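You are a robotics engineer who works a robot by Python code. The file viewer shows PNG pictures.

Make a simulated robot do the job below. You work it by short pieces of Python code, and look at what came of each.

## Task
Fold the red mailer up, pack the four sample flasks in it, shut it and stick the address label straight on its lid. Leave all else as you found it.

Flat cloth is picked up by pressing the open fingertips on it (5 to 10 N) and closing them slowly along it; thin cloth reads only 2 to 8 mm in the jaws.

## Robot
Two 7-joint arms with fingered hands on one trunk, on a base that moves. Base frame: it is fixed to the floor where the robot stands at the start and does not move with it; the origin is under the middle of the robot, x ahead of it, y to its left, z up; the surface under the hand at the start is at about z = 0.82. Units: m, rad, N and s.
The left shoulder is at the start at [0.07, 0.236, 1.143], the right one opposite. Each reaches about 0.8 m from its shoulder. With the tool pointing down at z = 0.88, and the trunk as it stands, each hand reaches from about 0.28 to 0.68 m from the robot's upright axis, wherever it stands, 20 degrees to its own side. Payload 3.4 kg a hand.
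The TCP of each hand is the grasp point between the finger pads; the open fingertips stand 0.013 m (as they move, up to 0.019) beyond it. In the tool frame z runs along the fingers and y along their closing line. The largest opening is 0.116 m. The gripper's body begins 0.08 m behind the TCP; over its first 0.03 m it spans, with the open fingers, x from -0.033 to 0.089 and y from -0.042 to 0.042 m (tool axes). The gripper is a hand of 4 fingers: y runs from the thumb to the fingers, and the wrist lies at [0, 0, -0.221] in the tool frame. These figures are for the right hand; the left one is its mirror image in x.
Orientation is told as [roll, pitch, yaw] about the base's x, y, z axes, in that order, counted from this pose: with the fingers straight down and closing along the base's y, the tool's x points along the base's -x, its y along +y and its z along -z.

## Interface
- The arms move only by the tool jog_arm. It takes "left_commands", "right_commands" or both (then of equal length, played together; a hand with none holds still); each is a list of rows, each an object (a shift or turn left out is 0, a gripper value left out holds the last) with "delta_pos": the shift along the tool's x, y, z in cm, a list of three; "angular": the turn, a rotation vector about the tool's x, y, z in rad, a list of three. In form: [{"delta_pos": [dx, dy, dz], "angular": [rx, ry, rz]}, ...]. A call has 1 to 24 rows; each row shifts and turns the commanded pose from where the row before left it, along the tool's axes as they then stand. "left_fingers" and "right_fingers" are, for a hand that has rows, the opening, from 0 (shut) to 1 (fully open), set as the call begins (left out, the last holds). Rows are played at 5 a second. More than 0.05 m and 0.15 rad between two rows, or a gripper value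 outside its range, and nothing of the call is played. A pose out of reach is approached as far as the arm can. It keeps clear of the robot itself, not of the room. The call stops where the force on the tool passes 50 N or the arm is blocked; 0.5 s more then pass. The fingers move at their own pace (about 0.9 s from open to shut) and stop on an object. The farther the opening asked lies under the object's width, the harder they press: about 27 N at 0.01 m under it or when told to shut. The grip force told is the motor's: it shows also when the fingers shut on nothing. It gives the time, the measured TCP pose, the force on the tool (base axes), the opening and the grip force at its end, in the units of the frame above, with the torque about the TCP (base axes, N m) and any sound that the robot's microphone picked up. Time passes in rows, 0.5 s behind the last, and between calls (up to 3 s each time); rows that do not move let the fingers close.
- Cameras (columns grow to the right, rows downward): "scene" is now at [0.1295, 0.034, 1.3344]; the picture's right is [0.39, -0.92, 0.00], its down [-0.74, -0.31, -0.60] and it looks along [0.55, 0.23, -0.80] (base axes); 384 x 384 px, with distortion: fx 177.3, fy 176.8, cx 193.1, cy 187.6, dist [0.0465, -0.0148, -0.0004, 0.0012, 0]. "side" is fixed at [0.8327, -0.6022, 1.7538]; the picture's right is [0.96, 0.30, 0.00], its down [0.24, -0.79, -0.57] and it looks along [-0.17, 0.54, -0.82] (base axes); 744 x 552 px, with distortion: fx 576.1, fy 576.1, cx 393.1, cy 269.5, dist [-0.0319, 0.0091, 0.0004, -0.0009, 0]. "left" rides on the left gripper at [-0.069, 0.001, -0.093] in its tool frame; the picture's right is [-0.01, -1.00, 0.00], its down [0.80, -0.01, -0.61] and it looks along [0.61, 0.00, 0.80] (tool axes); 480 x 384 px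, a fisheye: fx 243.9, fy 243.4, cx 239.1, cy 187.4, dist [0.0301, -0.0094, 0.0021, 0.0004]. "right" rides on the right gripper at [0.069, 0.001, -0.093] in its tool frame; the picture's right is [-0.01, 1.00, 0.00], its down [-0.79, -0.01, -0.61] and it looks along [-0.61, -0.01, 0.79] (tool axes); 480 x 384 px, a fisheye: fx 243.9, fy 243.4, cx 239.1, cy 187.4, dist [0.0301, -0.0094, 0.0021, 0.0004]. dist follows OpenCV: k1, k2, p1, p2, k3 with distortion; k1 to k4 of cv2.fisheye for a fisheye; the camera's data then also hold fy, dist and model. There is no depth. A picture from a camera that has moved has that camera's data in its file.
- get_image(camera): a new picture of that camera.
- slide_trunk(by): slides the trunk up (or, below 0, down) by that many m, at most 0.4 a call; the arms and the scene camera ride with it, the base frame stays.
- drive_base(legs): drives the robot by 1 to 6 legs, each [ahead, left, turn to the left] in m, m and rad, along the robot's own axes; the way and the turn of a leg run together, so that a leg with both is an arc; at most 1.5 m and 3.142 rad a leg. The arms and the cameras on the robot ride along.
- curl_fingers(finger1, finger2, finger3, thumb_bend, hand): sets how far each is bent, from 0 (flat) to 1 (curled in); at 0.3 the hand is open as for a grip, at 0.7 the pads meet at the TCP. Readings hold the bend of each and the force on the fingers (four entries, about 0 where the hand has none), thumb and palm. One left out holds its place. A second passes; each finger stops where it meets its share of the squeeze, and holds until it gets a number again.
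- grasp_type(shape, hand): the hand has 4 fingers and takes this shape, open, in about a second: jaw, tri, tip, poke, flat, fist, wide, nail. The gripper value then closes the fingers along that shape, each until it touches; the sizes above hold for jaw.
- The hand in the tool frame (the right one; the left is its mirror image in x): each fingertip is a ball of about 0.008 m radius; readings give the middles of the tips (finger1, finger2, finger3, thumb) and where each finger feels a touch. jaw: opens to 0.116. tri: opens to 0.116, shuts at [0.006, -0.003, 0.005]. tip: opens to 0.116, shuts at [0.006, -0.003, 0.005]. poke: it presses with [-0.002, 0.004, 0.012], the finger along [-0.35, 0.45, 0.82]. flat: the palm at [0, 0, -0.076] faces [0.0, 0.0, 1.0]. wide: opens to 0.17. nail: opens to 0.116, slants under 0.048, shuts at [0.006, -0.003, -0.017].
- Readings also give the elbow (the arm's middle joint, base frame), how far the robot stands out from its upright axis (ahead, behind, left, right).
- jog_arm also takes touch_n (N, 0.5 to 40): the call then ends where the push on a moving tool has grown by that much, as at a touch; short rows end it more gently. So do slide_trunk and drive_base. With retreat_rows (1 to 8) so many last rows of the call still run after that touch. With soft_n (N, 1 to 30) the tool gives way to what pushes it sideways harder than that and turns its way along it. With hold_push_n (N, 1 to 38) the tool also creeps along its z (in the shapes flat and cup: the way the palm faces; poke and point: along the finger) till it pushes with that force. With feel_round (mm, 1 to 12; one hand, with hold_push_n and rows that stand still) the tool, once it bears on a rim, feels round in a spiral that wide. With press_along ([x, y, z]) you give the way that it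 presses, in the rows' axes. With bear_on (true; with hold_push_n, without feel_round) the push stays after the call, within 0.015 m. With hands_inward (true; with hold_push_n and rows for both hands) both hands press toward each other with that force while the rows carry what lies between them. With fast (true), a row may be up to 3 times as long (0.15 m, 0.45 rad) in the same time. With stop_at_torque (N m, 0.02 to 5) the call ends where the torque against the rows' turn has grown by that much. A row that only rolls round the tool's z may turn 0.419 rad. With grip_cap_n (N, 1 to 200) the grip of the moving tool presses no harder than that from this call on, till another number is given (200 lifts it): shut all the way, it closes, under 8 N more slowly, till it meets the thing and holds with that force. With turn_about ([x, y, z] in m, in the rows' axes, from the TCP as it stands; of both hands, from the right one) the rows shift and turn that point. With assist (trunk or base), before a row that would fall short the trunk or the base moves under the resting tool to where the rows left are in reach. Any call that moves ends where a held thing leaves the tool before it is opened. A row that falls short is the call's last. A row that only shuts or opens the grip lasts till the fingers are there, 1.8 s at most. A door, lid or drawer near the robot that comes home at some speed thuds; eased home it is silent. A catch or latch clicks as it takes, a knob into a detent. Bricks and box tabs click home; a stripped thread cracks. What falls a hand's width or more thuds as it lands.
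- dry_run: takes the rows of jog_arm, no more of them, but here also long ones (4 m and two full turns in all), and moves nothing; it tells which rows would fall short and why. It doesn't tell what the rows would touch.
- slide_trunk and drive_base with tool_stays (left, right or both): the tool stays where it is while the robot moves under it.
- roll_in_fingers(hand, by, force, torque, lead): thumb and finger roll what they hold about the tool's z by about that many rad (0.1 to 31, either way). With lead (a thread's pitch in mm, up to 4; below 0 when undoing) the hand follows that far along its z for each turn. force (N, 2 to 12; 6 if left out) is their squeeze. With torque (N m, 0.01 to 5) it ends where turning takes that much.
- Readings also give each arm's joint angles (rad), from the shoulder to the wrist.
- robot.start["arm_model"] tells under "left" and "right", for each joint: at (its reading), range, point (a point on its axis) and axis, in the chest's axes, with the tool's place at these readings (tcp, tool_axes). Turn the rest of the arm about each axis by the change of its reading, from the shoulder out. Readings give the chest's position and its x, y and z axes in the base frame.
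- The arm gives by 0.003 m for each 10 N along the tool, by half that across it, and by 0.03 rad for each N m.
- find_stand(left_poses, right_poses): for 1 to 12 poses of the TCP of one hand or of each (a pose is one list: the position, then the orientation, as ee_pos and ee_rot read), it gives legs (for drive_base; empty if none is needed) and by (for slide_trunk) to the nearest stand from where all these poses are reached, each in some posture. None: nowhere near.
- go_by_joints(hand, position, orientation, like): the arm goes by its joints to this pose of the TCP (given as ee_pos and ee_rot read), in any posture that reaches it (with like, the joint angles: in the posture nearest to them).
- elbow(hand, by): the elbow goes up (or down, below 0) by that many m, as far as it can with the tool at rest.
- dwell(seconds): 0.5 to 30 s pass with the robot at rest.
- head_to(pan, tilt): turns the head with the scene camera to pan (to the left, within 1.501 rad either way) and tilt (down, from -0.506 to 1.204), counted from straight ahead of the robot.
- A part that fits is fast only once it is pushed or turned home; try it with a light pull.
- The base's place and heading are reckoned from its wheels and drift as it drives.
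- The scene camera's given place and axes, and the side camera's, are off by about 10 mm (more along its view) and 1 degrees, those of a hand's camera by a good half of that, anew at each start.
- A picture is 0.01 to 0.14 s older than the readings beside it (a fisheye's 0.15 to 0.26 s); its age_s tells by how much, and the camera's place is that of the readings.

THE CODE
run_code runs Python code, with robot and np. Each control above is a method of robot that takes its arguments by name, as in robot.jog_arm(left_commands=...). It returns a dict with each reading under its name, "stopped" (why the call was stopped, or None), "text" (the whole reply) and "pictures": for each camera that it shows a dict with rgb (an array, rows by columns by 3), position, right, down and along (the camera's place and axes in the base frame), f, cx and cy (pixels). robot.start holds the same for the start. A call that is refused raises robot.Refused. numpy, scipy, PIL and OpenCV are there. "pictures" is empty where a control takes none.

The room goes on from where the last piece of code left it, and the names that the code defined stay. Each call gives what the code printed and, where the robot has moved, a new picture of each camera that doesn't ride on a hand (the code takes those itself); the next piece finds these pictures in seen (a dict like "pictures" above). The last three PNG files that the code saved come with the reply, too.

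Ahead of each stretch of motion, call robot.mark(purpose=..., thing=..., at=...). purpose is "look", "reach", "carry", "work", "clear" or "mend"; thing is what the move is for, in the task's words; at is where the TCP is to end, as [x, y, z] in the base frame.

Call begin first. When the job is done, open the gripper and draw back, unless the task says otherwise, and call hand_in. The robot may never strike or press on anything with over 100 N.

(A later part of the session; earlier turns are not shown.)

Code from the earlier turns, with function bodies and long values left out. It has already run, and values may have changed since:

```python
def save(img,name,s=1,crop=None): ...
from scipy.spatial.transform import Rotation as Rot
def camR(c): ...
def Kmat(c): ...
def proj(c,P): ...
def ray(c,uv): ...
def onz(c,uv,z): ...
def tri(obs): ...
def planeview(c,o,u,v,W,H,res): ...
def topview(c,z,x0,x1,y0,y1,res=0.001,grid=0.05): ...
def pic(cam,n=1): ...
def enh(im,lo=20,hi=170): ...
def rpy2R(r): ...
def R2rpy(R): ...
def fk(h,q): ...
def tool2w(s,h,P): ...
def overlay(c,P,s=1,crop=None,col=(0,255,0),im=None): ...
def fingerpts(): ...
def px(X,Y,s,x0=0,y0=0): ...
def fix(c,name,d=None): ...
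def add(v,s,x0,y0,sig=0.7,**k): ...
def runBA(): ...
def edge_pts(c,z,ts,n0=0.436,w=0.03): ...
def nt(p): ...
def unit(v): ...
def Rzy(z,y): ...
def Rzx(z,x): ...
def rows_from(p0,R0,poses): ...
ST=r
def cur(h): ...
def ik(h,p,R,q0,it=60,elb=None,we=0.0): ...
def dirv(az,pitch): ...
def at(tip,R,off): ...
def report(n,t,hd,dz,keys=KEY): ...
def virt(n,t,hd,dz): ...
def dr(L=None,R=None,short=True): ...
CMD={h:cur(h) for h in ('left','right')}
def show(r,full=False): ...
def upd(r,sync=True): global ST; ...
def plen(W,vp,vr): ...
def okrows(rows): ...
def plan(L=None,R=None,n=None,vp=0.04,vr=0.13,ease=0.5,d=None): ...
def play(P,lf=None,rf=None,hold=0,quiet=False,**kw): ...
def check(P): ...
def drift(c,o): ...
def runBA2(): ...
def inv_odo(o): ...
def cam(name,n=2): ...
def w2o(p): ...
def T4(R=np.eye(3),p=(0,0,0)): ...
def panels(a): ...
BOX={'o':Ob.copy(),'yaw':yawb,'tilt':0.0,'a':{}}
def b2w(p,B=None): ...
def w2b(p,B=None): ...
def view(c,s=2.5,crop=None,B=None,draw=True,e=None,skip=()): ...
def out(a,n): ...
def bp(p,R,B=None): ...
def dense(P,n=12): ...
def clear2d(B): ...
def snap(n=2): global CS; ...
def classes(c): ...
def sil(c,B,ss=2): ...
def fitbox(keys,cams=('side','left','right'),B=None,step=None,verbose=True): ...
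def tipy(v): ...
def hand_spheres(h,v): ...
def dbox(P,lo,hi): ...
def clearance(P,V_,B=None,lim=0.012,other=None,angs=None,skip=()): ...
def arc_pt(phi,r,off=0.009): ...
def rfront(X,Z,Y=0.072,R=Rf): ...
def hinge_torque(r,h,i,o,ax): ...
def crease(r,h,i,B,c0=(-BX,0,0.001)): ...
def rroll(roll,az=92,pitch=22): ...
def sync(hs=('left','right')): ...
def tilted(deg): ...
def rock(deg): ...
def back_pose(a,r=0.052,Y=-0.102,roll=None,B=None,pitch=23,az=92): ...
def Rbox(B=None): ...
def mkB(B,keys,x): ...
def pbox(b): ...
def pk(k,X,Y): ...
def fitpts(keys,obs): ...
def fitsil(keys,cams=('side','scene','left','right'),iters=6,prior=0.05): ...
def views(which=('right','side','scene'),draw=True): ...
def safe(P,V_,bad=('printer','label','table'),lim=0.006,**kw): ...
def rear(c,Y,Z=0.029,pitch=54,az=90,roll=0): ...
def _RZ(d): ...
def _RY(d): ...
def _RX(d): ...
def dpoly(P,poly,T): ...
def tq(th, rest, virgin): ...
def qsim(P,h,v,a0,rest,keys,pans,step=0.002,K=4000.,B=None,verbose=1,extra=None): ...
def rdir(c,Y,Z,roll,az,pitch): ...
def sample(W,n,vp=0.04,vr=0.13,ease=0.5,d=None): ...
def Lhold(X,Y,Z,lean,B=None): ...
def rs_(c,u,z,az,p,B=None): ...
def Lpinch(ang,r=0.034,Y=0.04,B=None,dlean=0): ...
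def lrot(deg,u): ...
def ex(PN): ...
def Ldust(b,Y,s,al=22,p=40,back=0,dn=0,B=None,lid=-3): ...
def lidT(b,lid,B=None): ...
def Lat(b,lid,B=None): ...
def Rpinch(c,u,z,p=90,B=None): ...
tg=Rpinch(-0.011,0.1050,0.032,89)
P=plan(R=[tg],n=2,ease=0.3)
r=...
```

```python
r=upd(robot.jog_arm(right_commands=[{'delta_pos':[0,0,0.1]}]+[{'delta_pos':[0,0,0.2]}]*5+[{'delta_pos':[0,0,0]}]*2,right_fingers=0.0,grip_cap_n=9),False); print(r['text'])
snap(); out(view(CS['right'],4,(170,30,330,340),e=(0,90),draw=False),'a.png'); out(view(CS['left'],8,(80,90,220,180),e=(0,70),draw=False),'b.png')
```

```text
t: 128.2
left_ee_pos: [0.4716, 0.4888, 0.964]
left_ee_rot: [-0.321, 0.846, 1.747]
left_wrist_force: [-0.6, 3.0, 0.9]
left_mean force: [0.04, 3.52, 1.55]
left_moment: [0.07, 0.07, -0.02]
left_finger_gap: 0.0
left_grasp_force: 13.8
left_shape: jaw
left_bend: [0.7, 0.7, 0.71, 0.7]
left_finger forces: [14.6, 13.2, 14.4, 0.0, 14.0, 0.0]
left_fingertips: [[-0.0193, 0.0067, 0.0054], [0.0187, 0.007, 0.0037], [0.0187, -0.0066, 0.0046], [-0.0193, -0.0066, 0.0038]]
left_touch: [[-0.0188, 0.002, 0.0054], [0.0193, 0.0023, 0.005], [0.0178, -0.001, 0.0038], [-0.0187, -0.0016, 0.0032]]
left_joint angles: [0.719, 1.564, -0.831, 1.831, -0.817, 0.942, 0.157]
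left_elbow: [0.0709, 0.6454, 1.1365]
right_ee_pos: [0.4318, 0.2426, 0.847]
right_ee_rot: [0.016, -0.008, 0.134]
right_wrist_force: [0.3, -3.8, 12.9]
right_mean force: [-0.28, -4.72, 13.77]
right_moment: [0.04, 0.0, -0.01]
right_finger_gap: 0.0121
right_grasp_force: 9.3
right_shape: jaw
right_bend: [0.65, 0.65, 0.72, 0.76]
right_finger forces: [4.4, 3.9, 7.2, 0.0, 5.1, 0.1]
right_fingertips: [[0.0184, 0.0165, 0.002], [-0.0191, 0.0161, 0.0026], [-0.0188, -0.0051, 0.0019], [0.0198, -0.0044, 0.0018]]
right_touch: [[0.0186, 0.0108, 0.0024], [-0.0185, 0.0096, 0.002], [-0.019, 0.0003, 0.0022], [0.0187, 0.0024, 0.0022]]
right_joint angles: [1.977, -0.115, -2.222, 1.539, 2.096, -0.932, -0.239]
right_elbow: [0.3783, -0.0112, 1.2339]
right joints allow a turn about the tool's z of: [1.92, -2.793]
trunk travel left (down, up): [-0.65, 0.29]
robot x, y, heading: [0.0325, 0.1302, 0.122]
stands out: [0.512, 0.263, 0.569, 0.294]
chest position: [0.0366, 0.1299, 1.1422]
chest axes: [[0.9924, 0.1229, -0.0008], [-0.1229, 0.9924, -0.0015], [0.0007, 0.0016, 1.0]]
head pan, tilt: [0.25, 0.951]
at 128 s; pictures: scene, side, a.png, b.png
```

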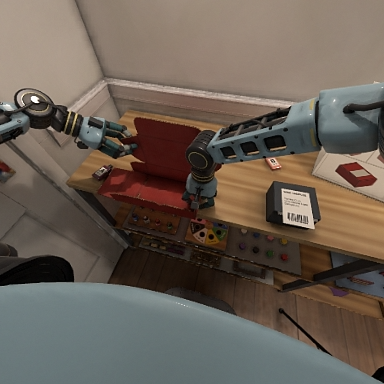

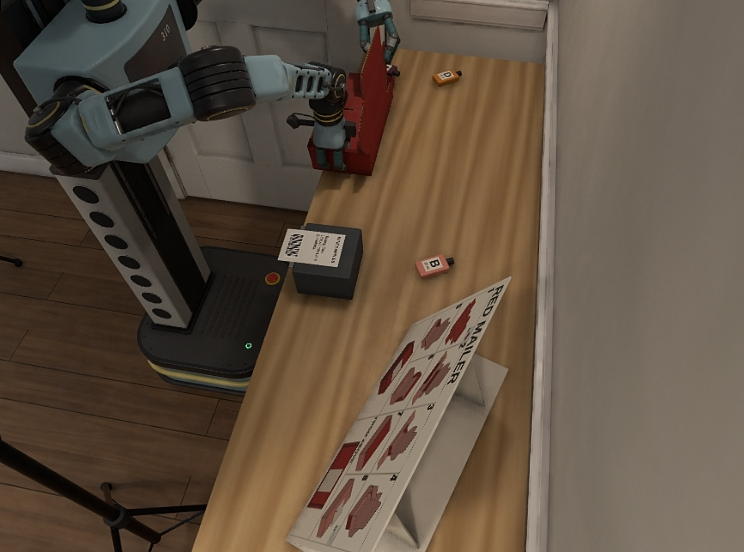

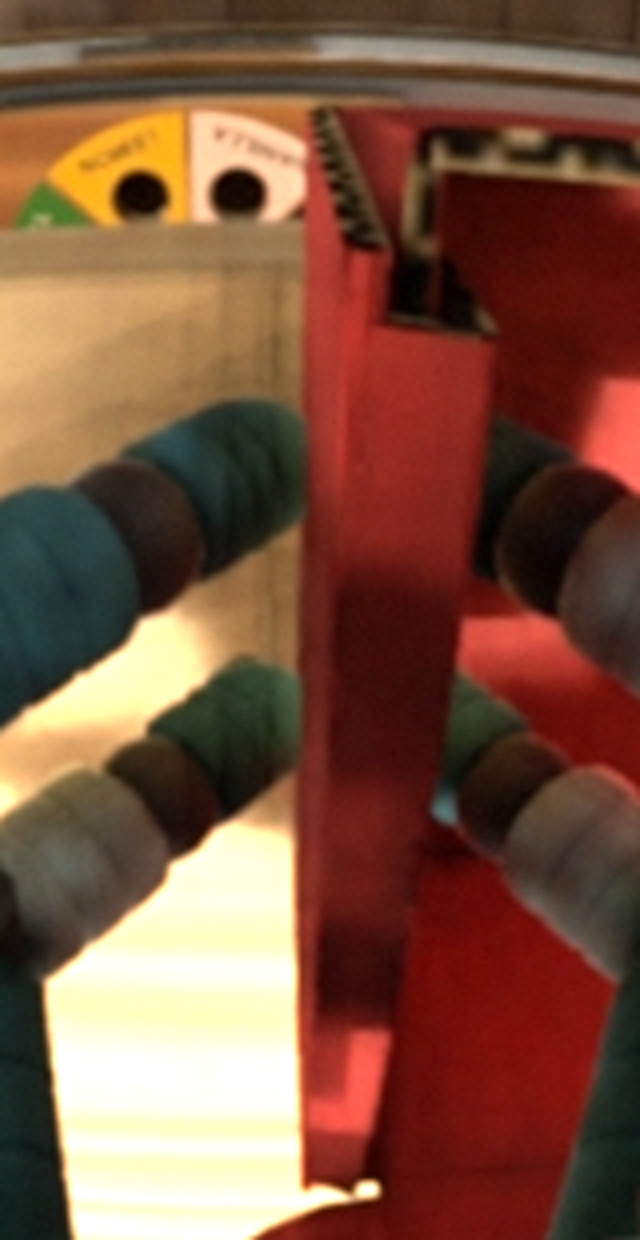

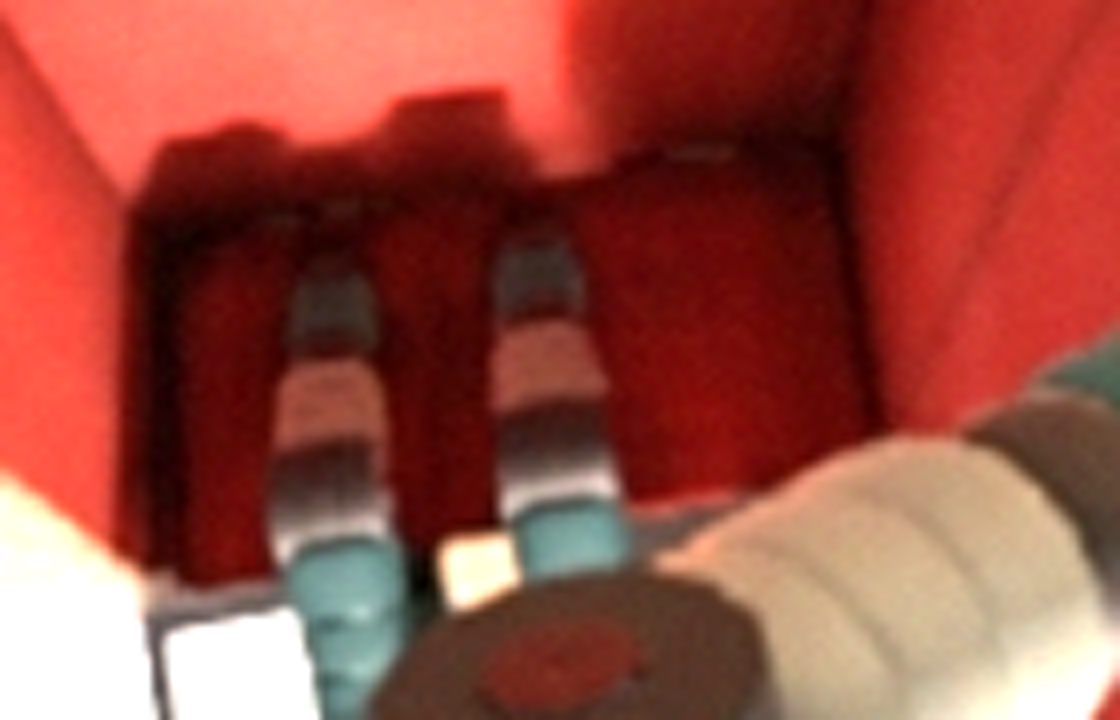

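```python
snap(6); BOX['a'].update(oR=92,sR=80,iR=180,dL=-6); fitsil(['x','y','yaw','b','lid','f','dL'])
c=CS['right']; print('cam in box',w2b(c['position']).round(4))
cr_=(215,35,325,135)
a=view(c,10,cr_,e=(0,90),draw=False); b=view(c,10,cr_,e=(0,90),draw=True); out(a,'a.png'); out(b,'b.png')
out(view(c,10,(215,270,305,350),e=(0,70),draw=False),'c.png')
```

```text
box n,t [0.4699 0.3014] dz 0.0005 yaw rel -0.8 tilt 0.0 roll 0.0 {'f': 79.4, 'efL': 0.0, 'efR': 90.0, 'b': 91.5, 'lid': 2.1, 'ebR': 92.0, 'tuck': 0.0, 'oR': 92.0, 'sR': 80.0, 'iR': 180.0, 'dL': 9.3}
{'side': 103, 'scene': 135, 'left': 106, 'right': 35} rms 1.46
cam in box [-0.0794 -0.1164  0.1169]
at 128 s; pictures: a.png, b.png, c.png
```

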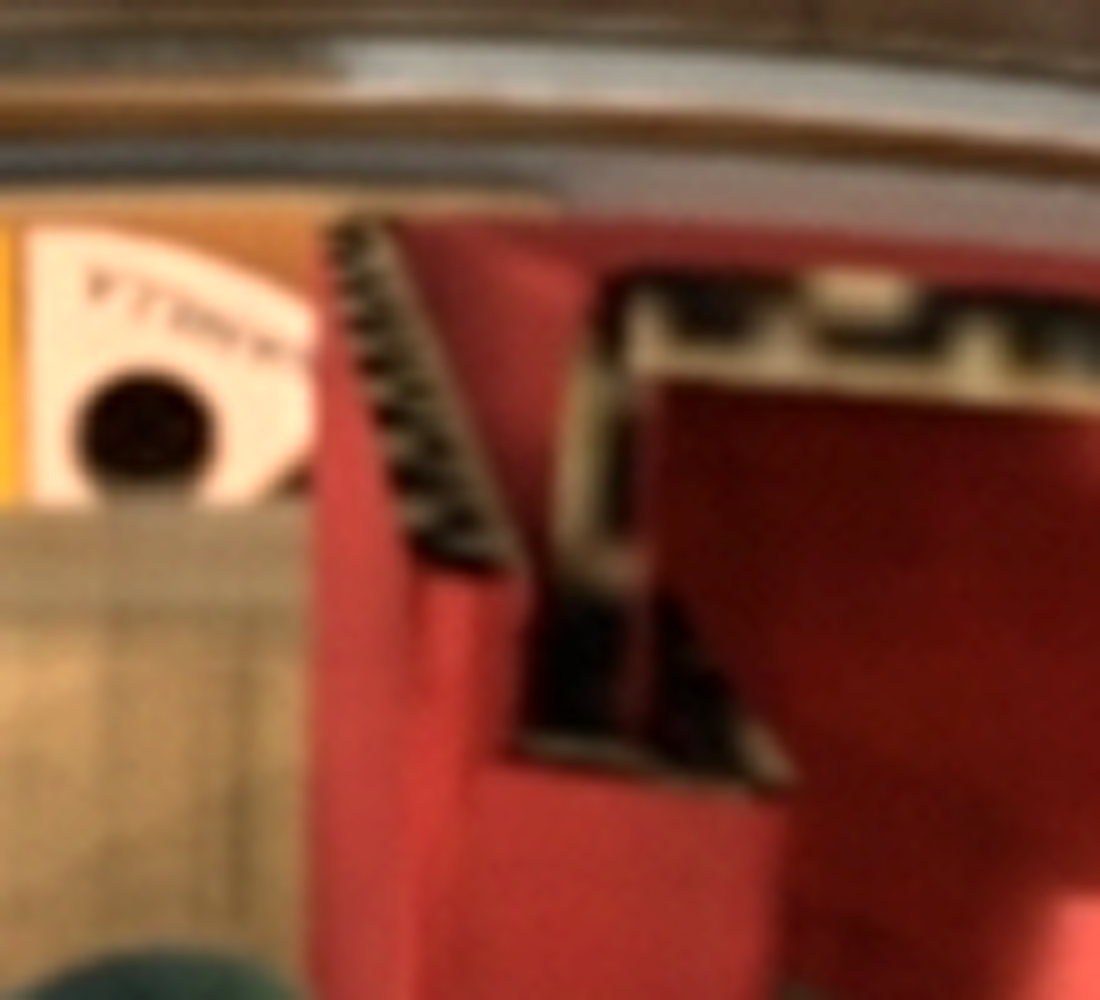

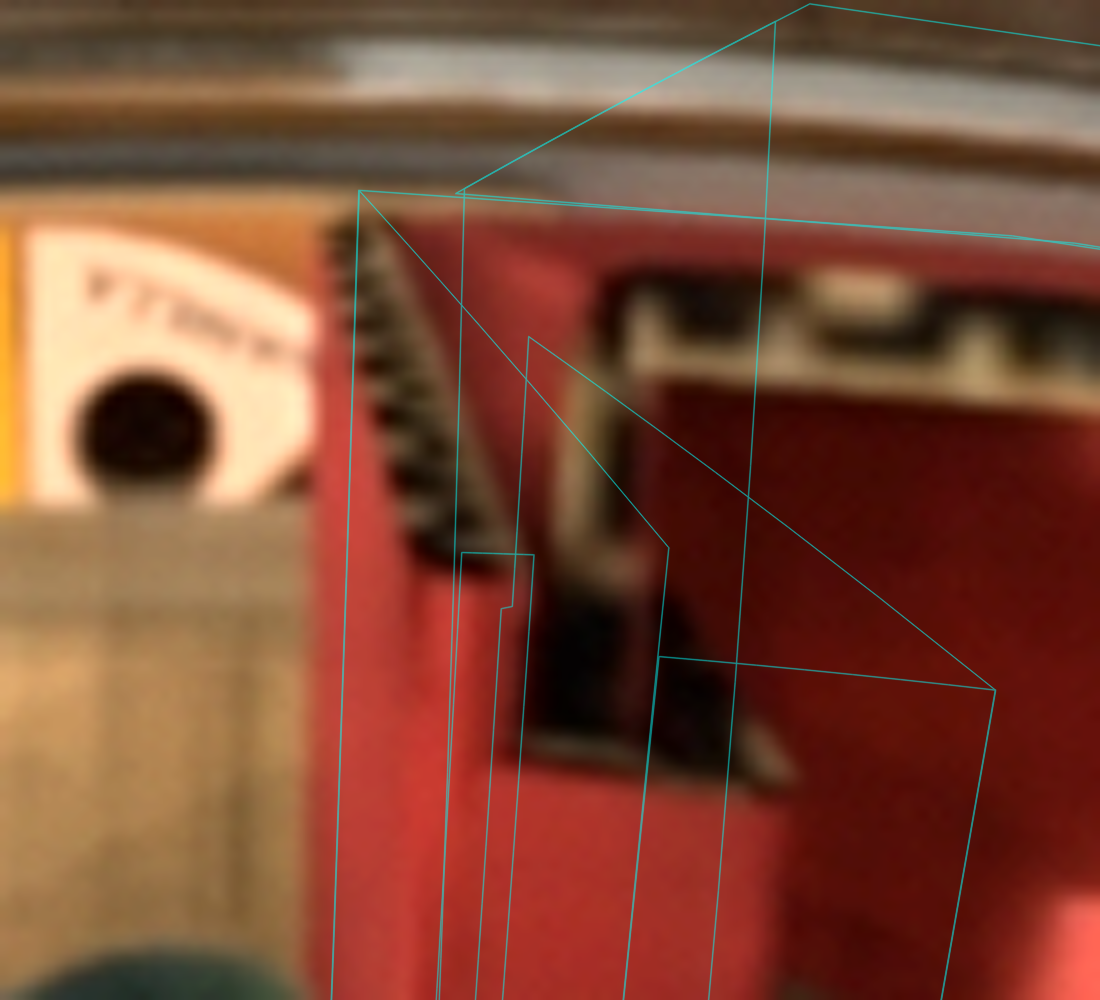

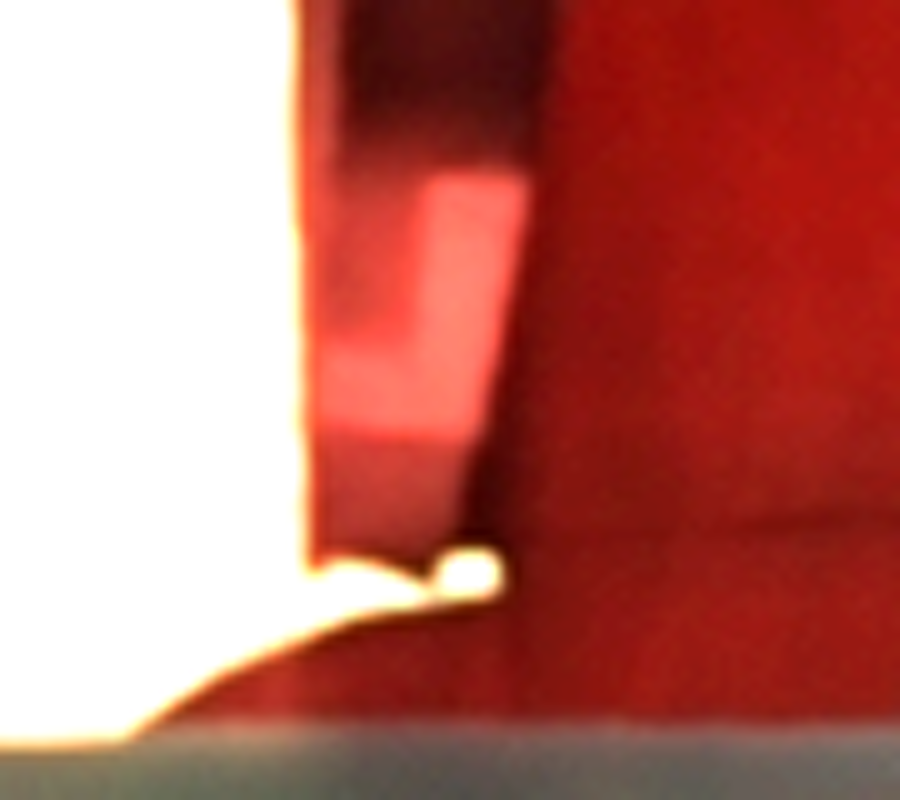

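```python
BOX['a'].update(f=85.5,oR=90,sR=86,dL=0)
sync(); pr,Rr=CMD['right']; pl,Rl=CMD['left']
ctr=pr+Rr@[0,0.0055,0.002]; axr=Rbox()[:,0]
def rrot(deg,dz=0):
    Q=Rot.from_rotvec(axr*np.radians(deg)).as_matrix(); return (ctr+Q@(pr-ctr)+[0,0,dz],Q@Rr)
q=rrot(-12); print('inner tip dz',(q[0]+q[1]@[0,0.016,0.002]-(pr+Rr@[0,0.016,0.002])).round(4))
r=upd(robot.jog_arm(right_commands=[{'delta_pos':[0,0,0]}],right_fingers=0.0,grip_cap_n=200),False)
P=plan(R=[rrot(-12)],n=5,ease=0.4); P['left']=[(pl-Rl[:,2]*0.0,Rl)]*5
print(safe(P,{'left':0.4,'right':0.03},show=0.012,lim=0.002,skip=('base','oR','sR','iR','efR','ebR','dL')))
if check(P):
    robot.mark(purpose='work',thing='right side wall of the red mailer, tabs pressed into their slots',at=list(map(float,q[0])))
    r=play(P,lf=0.45,hold=2,quiet=True); print(r['text'])
    snap(); out(view(CS['right'],4,(170,30,380,340),e=(0,90),draw=False),'a.png'); out(view(CS['left'],8,(80,90,220,180),e=(0,70),draw=False),'b.png')
```

```text
inner tip dz [ 0.     -0.0002 -0.0022]
{'r table:f+ctip': (0.008, 4), 'r table:f-ctip': (0.0089, 0), 'r table:f+otip': (0.0078, 4), 'r table:f-otip': (0.0089, 0), 'r tuck:wrist': (0.0002, 2), 'hands': (0.1268, 4, 'f+omid', 'wrist')}
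True
5 rows: every row is in reach
t: 130.2
left_ee_pos: [0.4708, 0.4871, 0.9648]
left_ee_rot: [-0.323, 0.849, 1.747]
left_wrist_force: [-0.4, -0.5, 0.1]
left_mean force: [-0.34, 0.02, 0.15]
left_moment: [-0.01, 0.01, -0.01]
left_finger_gap: 0.0529
left_grasp_force: 0.0
left_shape: jaw
left_bend: [0.52, 0.52, 0.52, 0.52]
left_finger forces: [0.0, 0.0, 0.0, 0.1, 0.0, 0.1]
left_fingertips: [[-0.019, 0.0343, 0.0054], [0.0187, 0.0339, 0.0044], [0.0191, -0.0341, 0.0048], [-0.019, -0.0348, 0.0055]]
left_joint angles: [0.714, 1.564, -0.834, 1.836, -0.813, 0.934, 0.152]
left_elbow: [0.0718, 0.6442, 1.139]
right_ee_pos: [0.4321, 0.2449, 0.8475]
right_ee_rot: [-0.183, -0.002, 0.137]
right_wrist_force: [-0.7, 1.1, 8.1]
right_mean force: [0.58, 0.22, 9.1]
right_moment: [0.26, -0.09, -0.01]
right_finger_gap: 0.0136
right_grasp_force: 27.0
right_shape: jaw
right_bend: [0.66, 0.67, 0.72, 0.78]
right_finger forces: [22.3, 22.6, 22.7, 0.0, 21.6, 0.0]
right_fingertips: [[0.0183, 0.016, 0.0008], [-0.0188, 0.0146, 0.0008], [-0.0192, -0.0046, 0.0022], [0.0185, -0.0039, 0.0013]]
right_touch: [[0.0189, 0.0099, 0.0019], [-0.0191, 0.0107, 0.0015], [-0.0189, -0.0006, 0.0005], [0.0192, 0.0015, -0.0011]]
right_joint angles: [1.855, -0.218, -2.135, 1.353, 1.99, -1.232, -0.201]
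right_elbow: [0.376, 0.0142, 1.206]
left joints allow a turn about the tool's z of: [3.142, -2.793]
right joints allow a turn about the tool's z of: [2.094, -2.793]
trunk travel left (down, up): [-0.65, 0.29]
robot x, y, heading: [0.0326, 0.1302, 0.122]
stands out: [0.526, 0.263, 0.57, 0.296]
chest position: [0.036, 0.1282, 1.1442]
chest axes: [[0.9924, 0.1229, -0.0016], [-0.1229, 0.9924, -0.0021], [0.0013, 0.0023, 1.0]]
head pan, tilt: [0.25, 0.951]
at 130 s; pictures: scene, side, a.png, b.png
```

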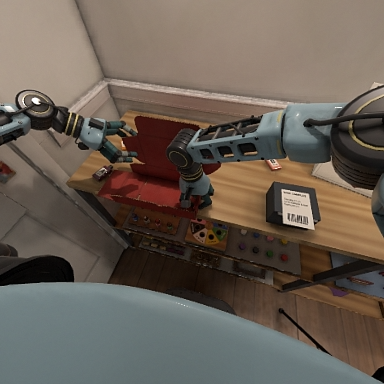

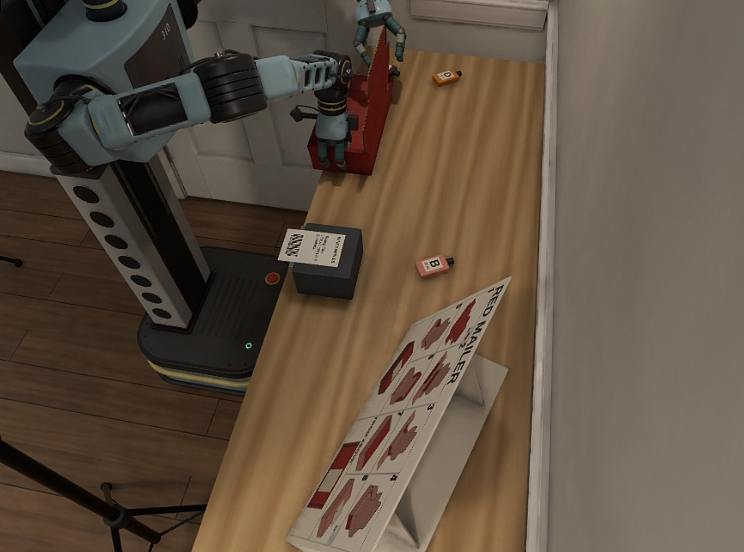

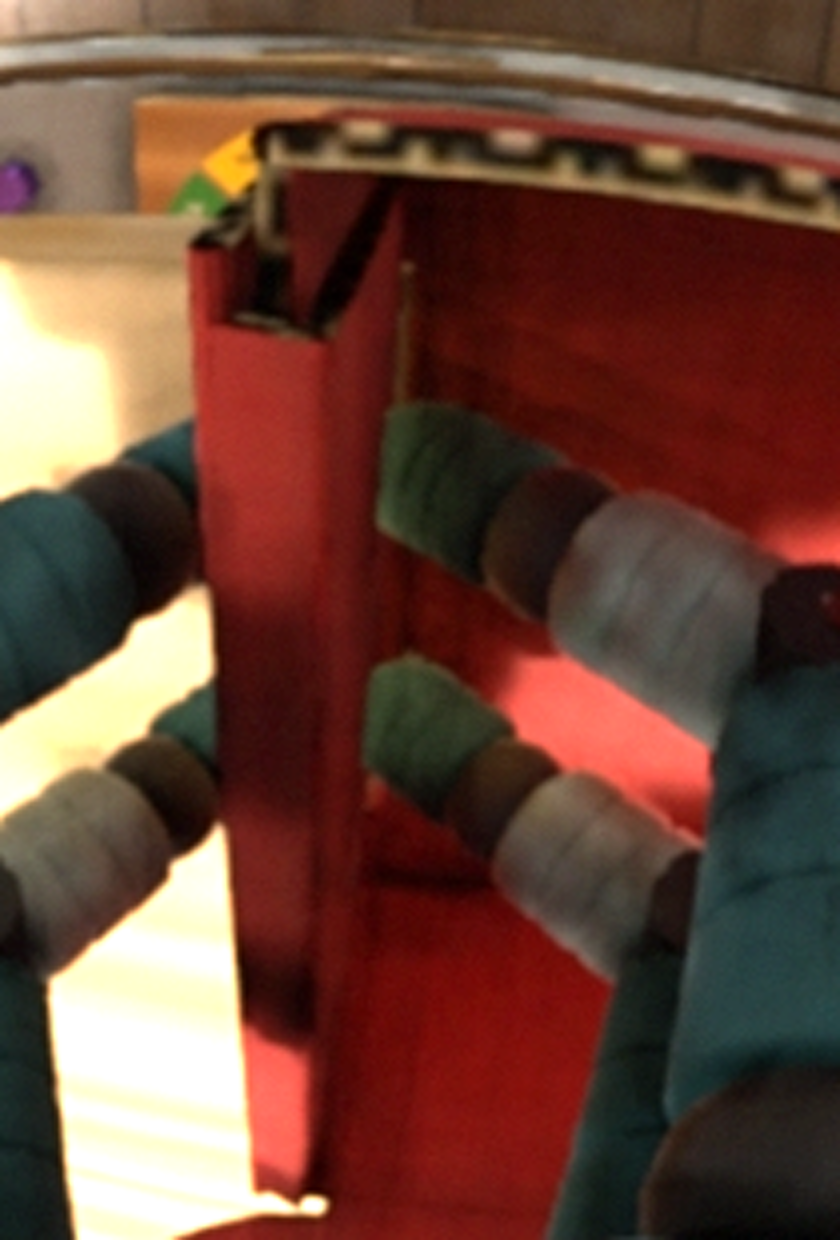

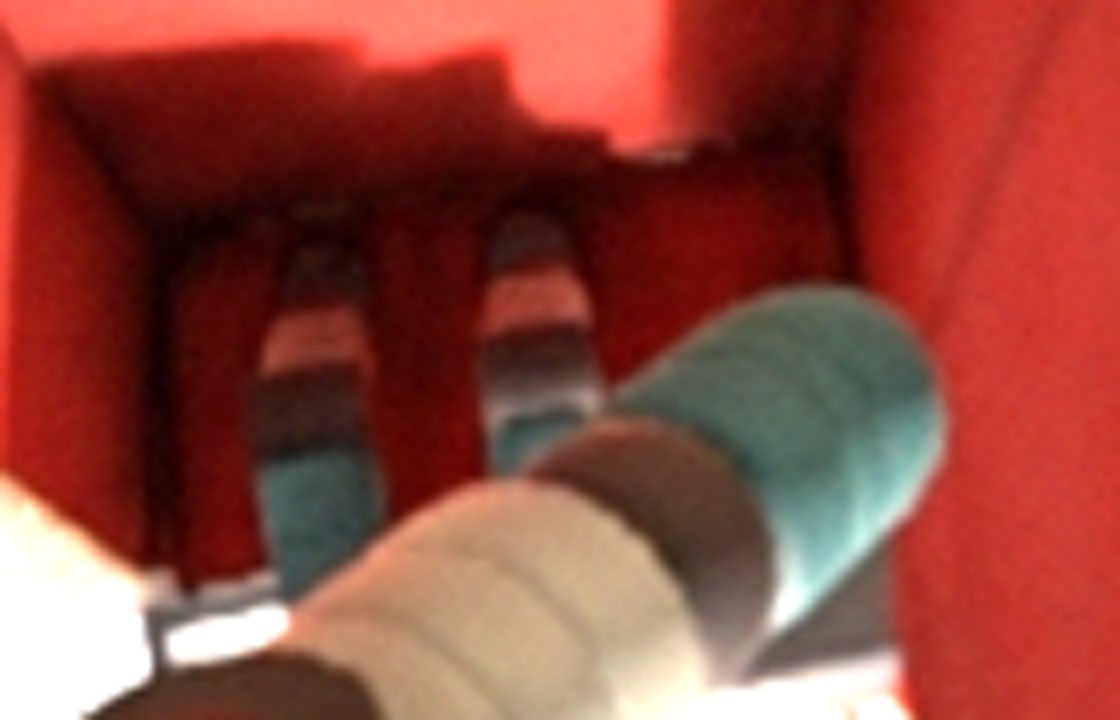

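```python
snap(12); c=CS['right']
out(view(c,12,(205,45,305,145),e=(0,60),draw=False),'a.png')
out(view(c,12,(215,170,305,270),e=(0,45),draw=False),'b.png')
fitsil(['x','y','yaw','b','lid'],cams=('side','scene','left'))
out(view(c,12,(205,45,305,145),e=(0,60),draw=True),'c.png'); print('cam in box',w2b(c['position']).round(4))
```

```text
box n,t [0.4693 0.3025] dz 0.0005 yaw rel -0.1 tilt 0.0 roll 0.0 {'f': 85.5, 'efL': 0.0, 'efR': 90.0, 'b': 94.2, 'lid': -5.7, 'ebR': 92.0, 'tuck': 0.0, 'oR': 90.0, 'sR': 86.0, 'iR': 180.0, 'dL': 0.0}
{'side': 81, 'scene': 165, 'left': 128} rms 1.40
cam in box [-0.0806 -0.0968  0.1161]
at 130 s; pictures: a.png, b.png, c.png
```

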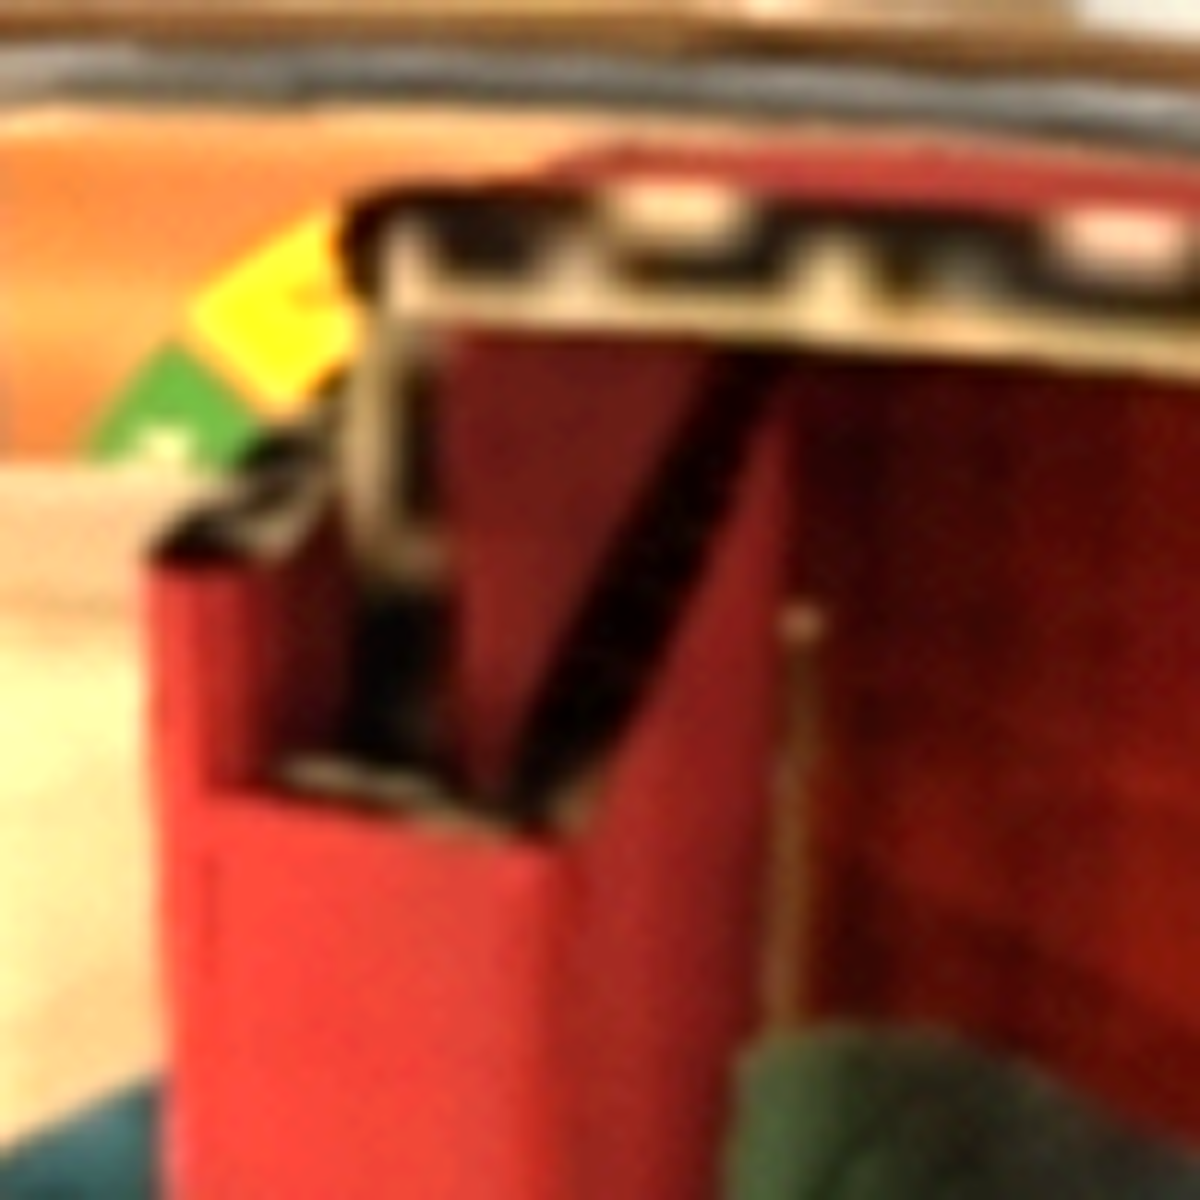

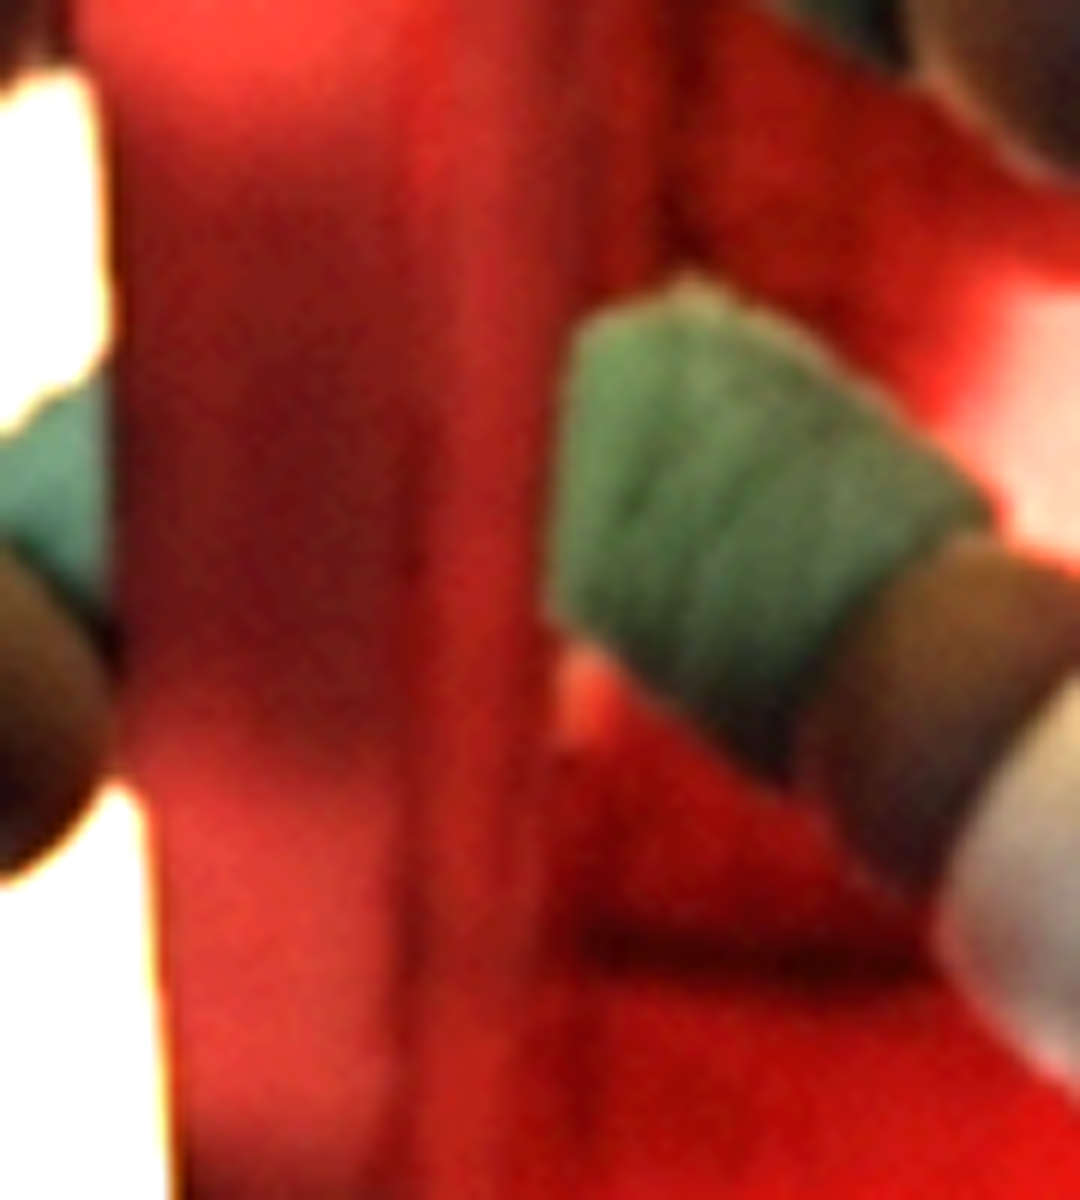

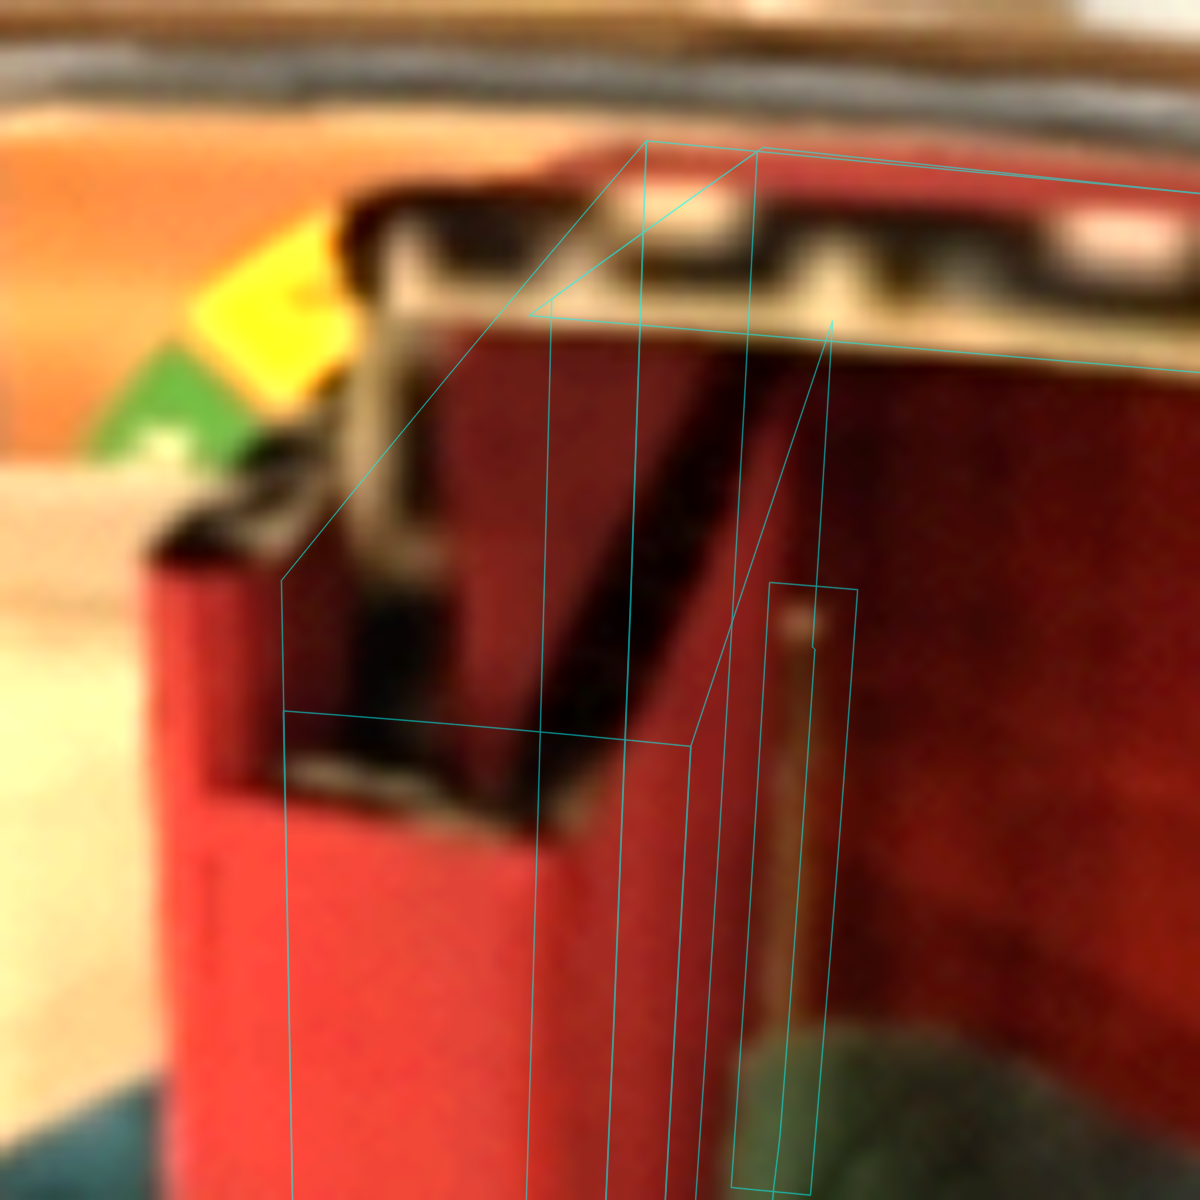

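```python
robot.mark(purpose='clear',thing='right side wall of the red mailer',at=list(map(float,cur('right')[0]+[0,0,0.004])))
r=upd(robot.jog_arm(right_commands=[{'delta_pos':[0,0,-0.45]},{'delta_pos':[0,0,-0.2]},{'delta_pos':[0,0,0]},{'delta_pos':[0,0,0]}],right_fingers=0.36),False); print(r['text'])
snap(10); c=CS['right']
out(view(c,4,(170,30,380,340),e=(0,80),draw=False),'a.png'); out(view(c,12,(215,45,315,165),e=(0,60),draw=False),'b.png'); out(view(CS['left'],8,(80,90,220,180),e=(0,70),draw=False),'c.png')
```

```text
t: 132.5
left_ee_pos: [0.4713, 0.487, 0.9648]
left_ee_rot: [-0.322, 0.848, 1.745]
left_wrist_force: [0.3, 0.3, -1.3]
left_mean force: [0.17, -0.2, 0.01]
left_moment: [-0.01, -0.02, 0.0]
left_finger_gap: 0.0529
left_grasp_force: 0.1
left_shape: jaw
left_bend: [0.52, 0.52, 0.52, 0.52]
left_finger forces: [0.0, 0.0, 0.0, 0.0, 0.1, 0.0]
left_fingertips: [[-0.019, 0.0343, 0.0054], [0.0187, 0.0339, 0.0044], [0.0191, -0.0341, 0.0048], [-0.019, -0.0348, 0.0055]]
left_joint angles: [0.716, 1.567, -0.833, 1.838, -0.813, 0.935, 0.155]
left_elbow: [0.0701, 0.6451, 1.1368]
right_ee_pos: [0.4331, 0.2445, 0.8496]
right_ee_rot: [-0.192, 0.004, 0.139]
right_wrist_force: [0.0, 0.2, 0.0]
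right_mean force: [-0.07, 0.39, 0.38]
right_moment: [-0.01, -0.01, 0.05]
right_finger_gap: 0.0416
right_grasp_force: 0.1
right_shape: jaw
right_bend: [0.55, 0.55, 0.56, 0.56]
right_finger forces: [0.1, 0.7, 0.0, 0.0, 0.4, 0.1]
right_fingertips: [[0.0199, 0.0304, 0.0048], [-0.0194, 0.0302, 0.0055], [-0.0194, -0.0291, 0.0047], [0.018, -0.0295, 0.0046]]
right_touch: [-, [-0.0192, 0.0228, 0.007], -, [0.0182, -0.0219, 0.0042]]
right_joint angles: [1.834, -0.201, -2.098, 1.349, 1.957, -1.276, -0.197]
right_elbow: [0.381, 0.0129, 1.1961]
right joints allow a turn about the tool's z of: [2.618, -2.793]
trunk travel left (down, up): [-0.65, 0.29]
robot x, y, heading: [0.0325, 0.1302, 0.122]
stands out: [0.526, 0.263, 0.57, 0.296]
chest position: [0.038, 0.1303, 1.1433]
chest axes: [[0.9924, 0.1229, -0.0024], [-0.1229, 0.9924, -0.0021], [0.0021, 0.0024, 1.0]]
head pan, tilt: [0.25, 0.951]
at 133 s; pictures: scene, side, a.png, b.png, c.png
```

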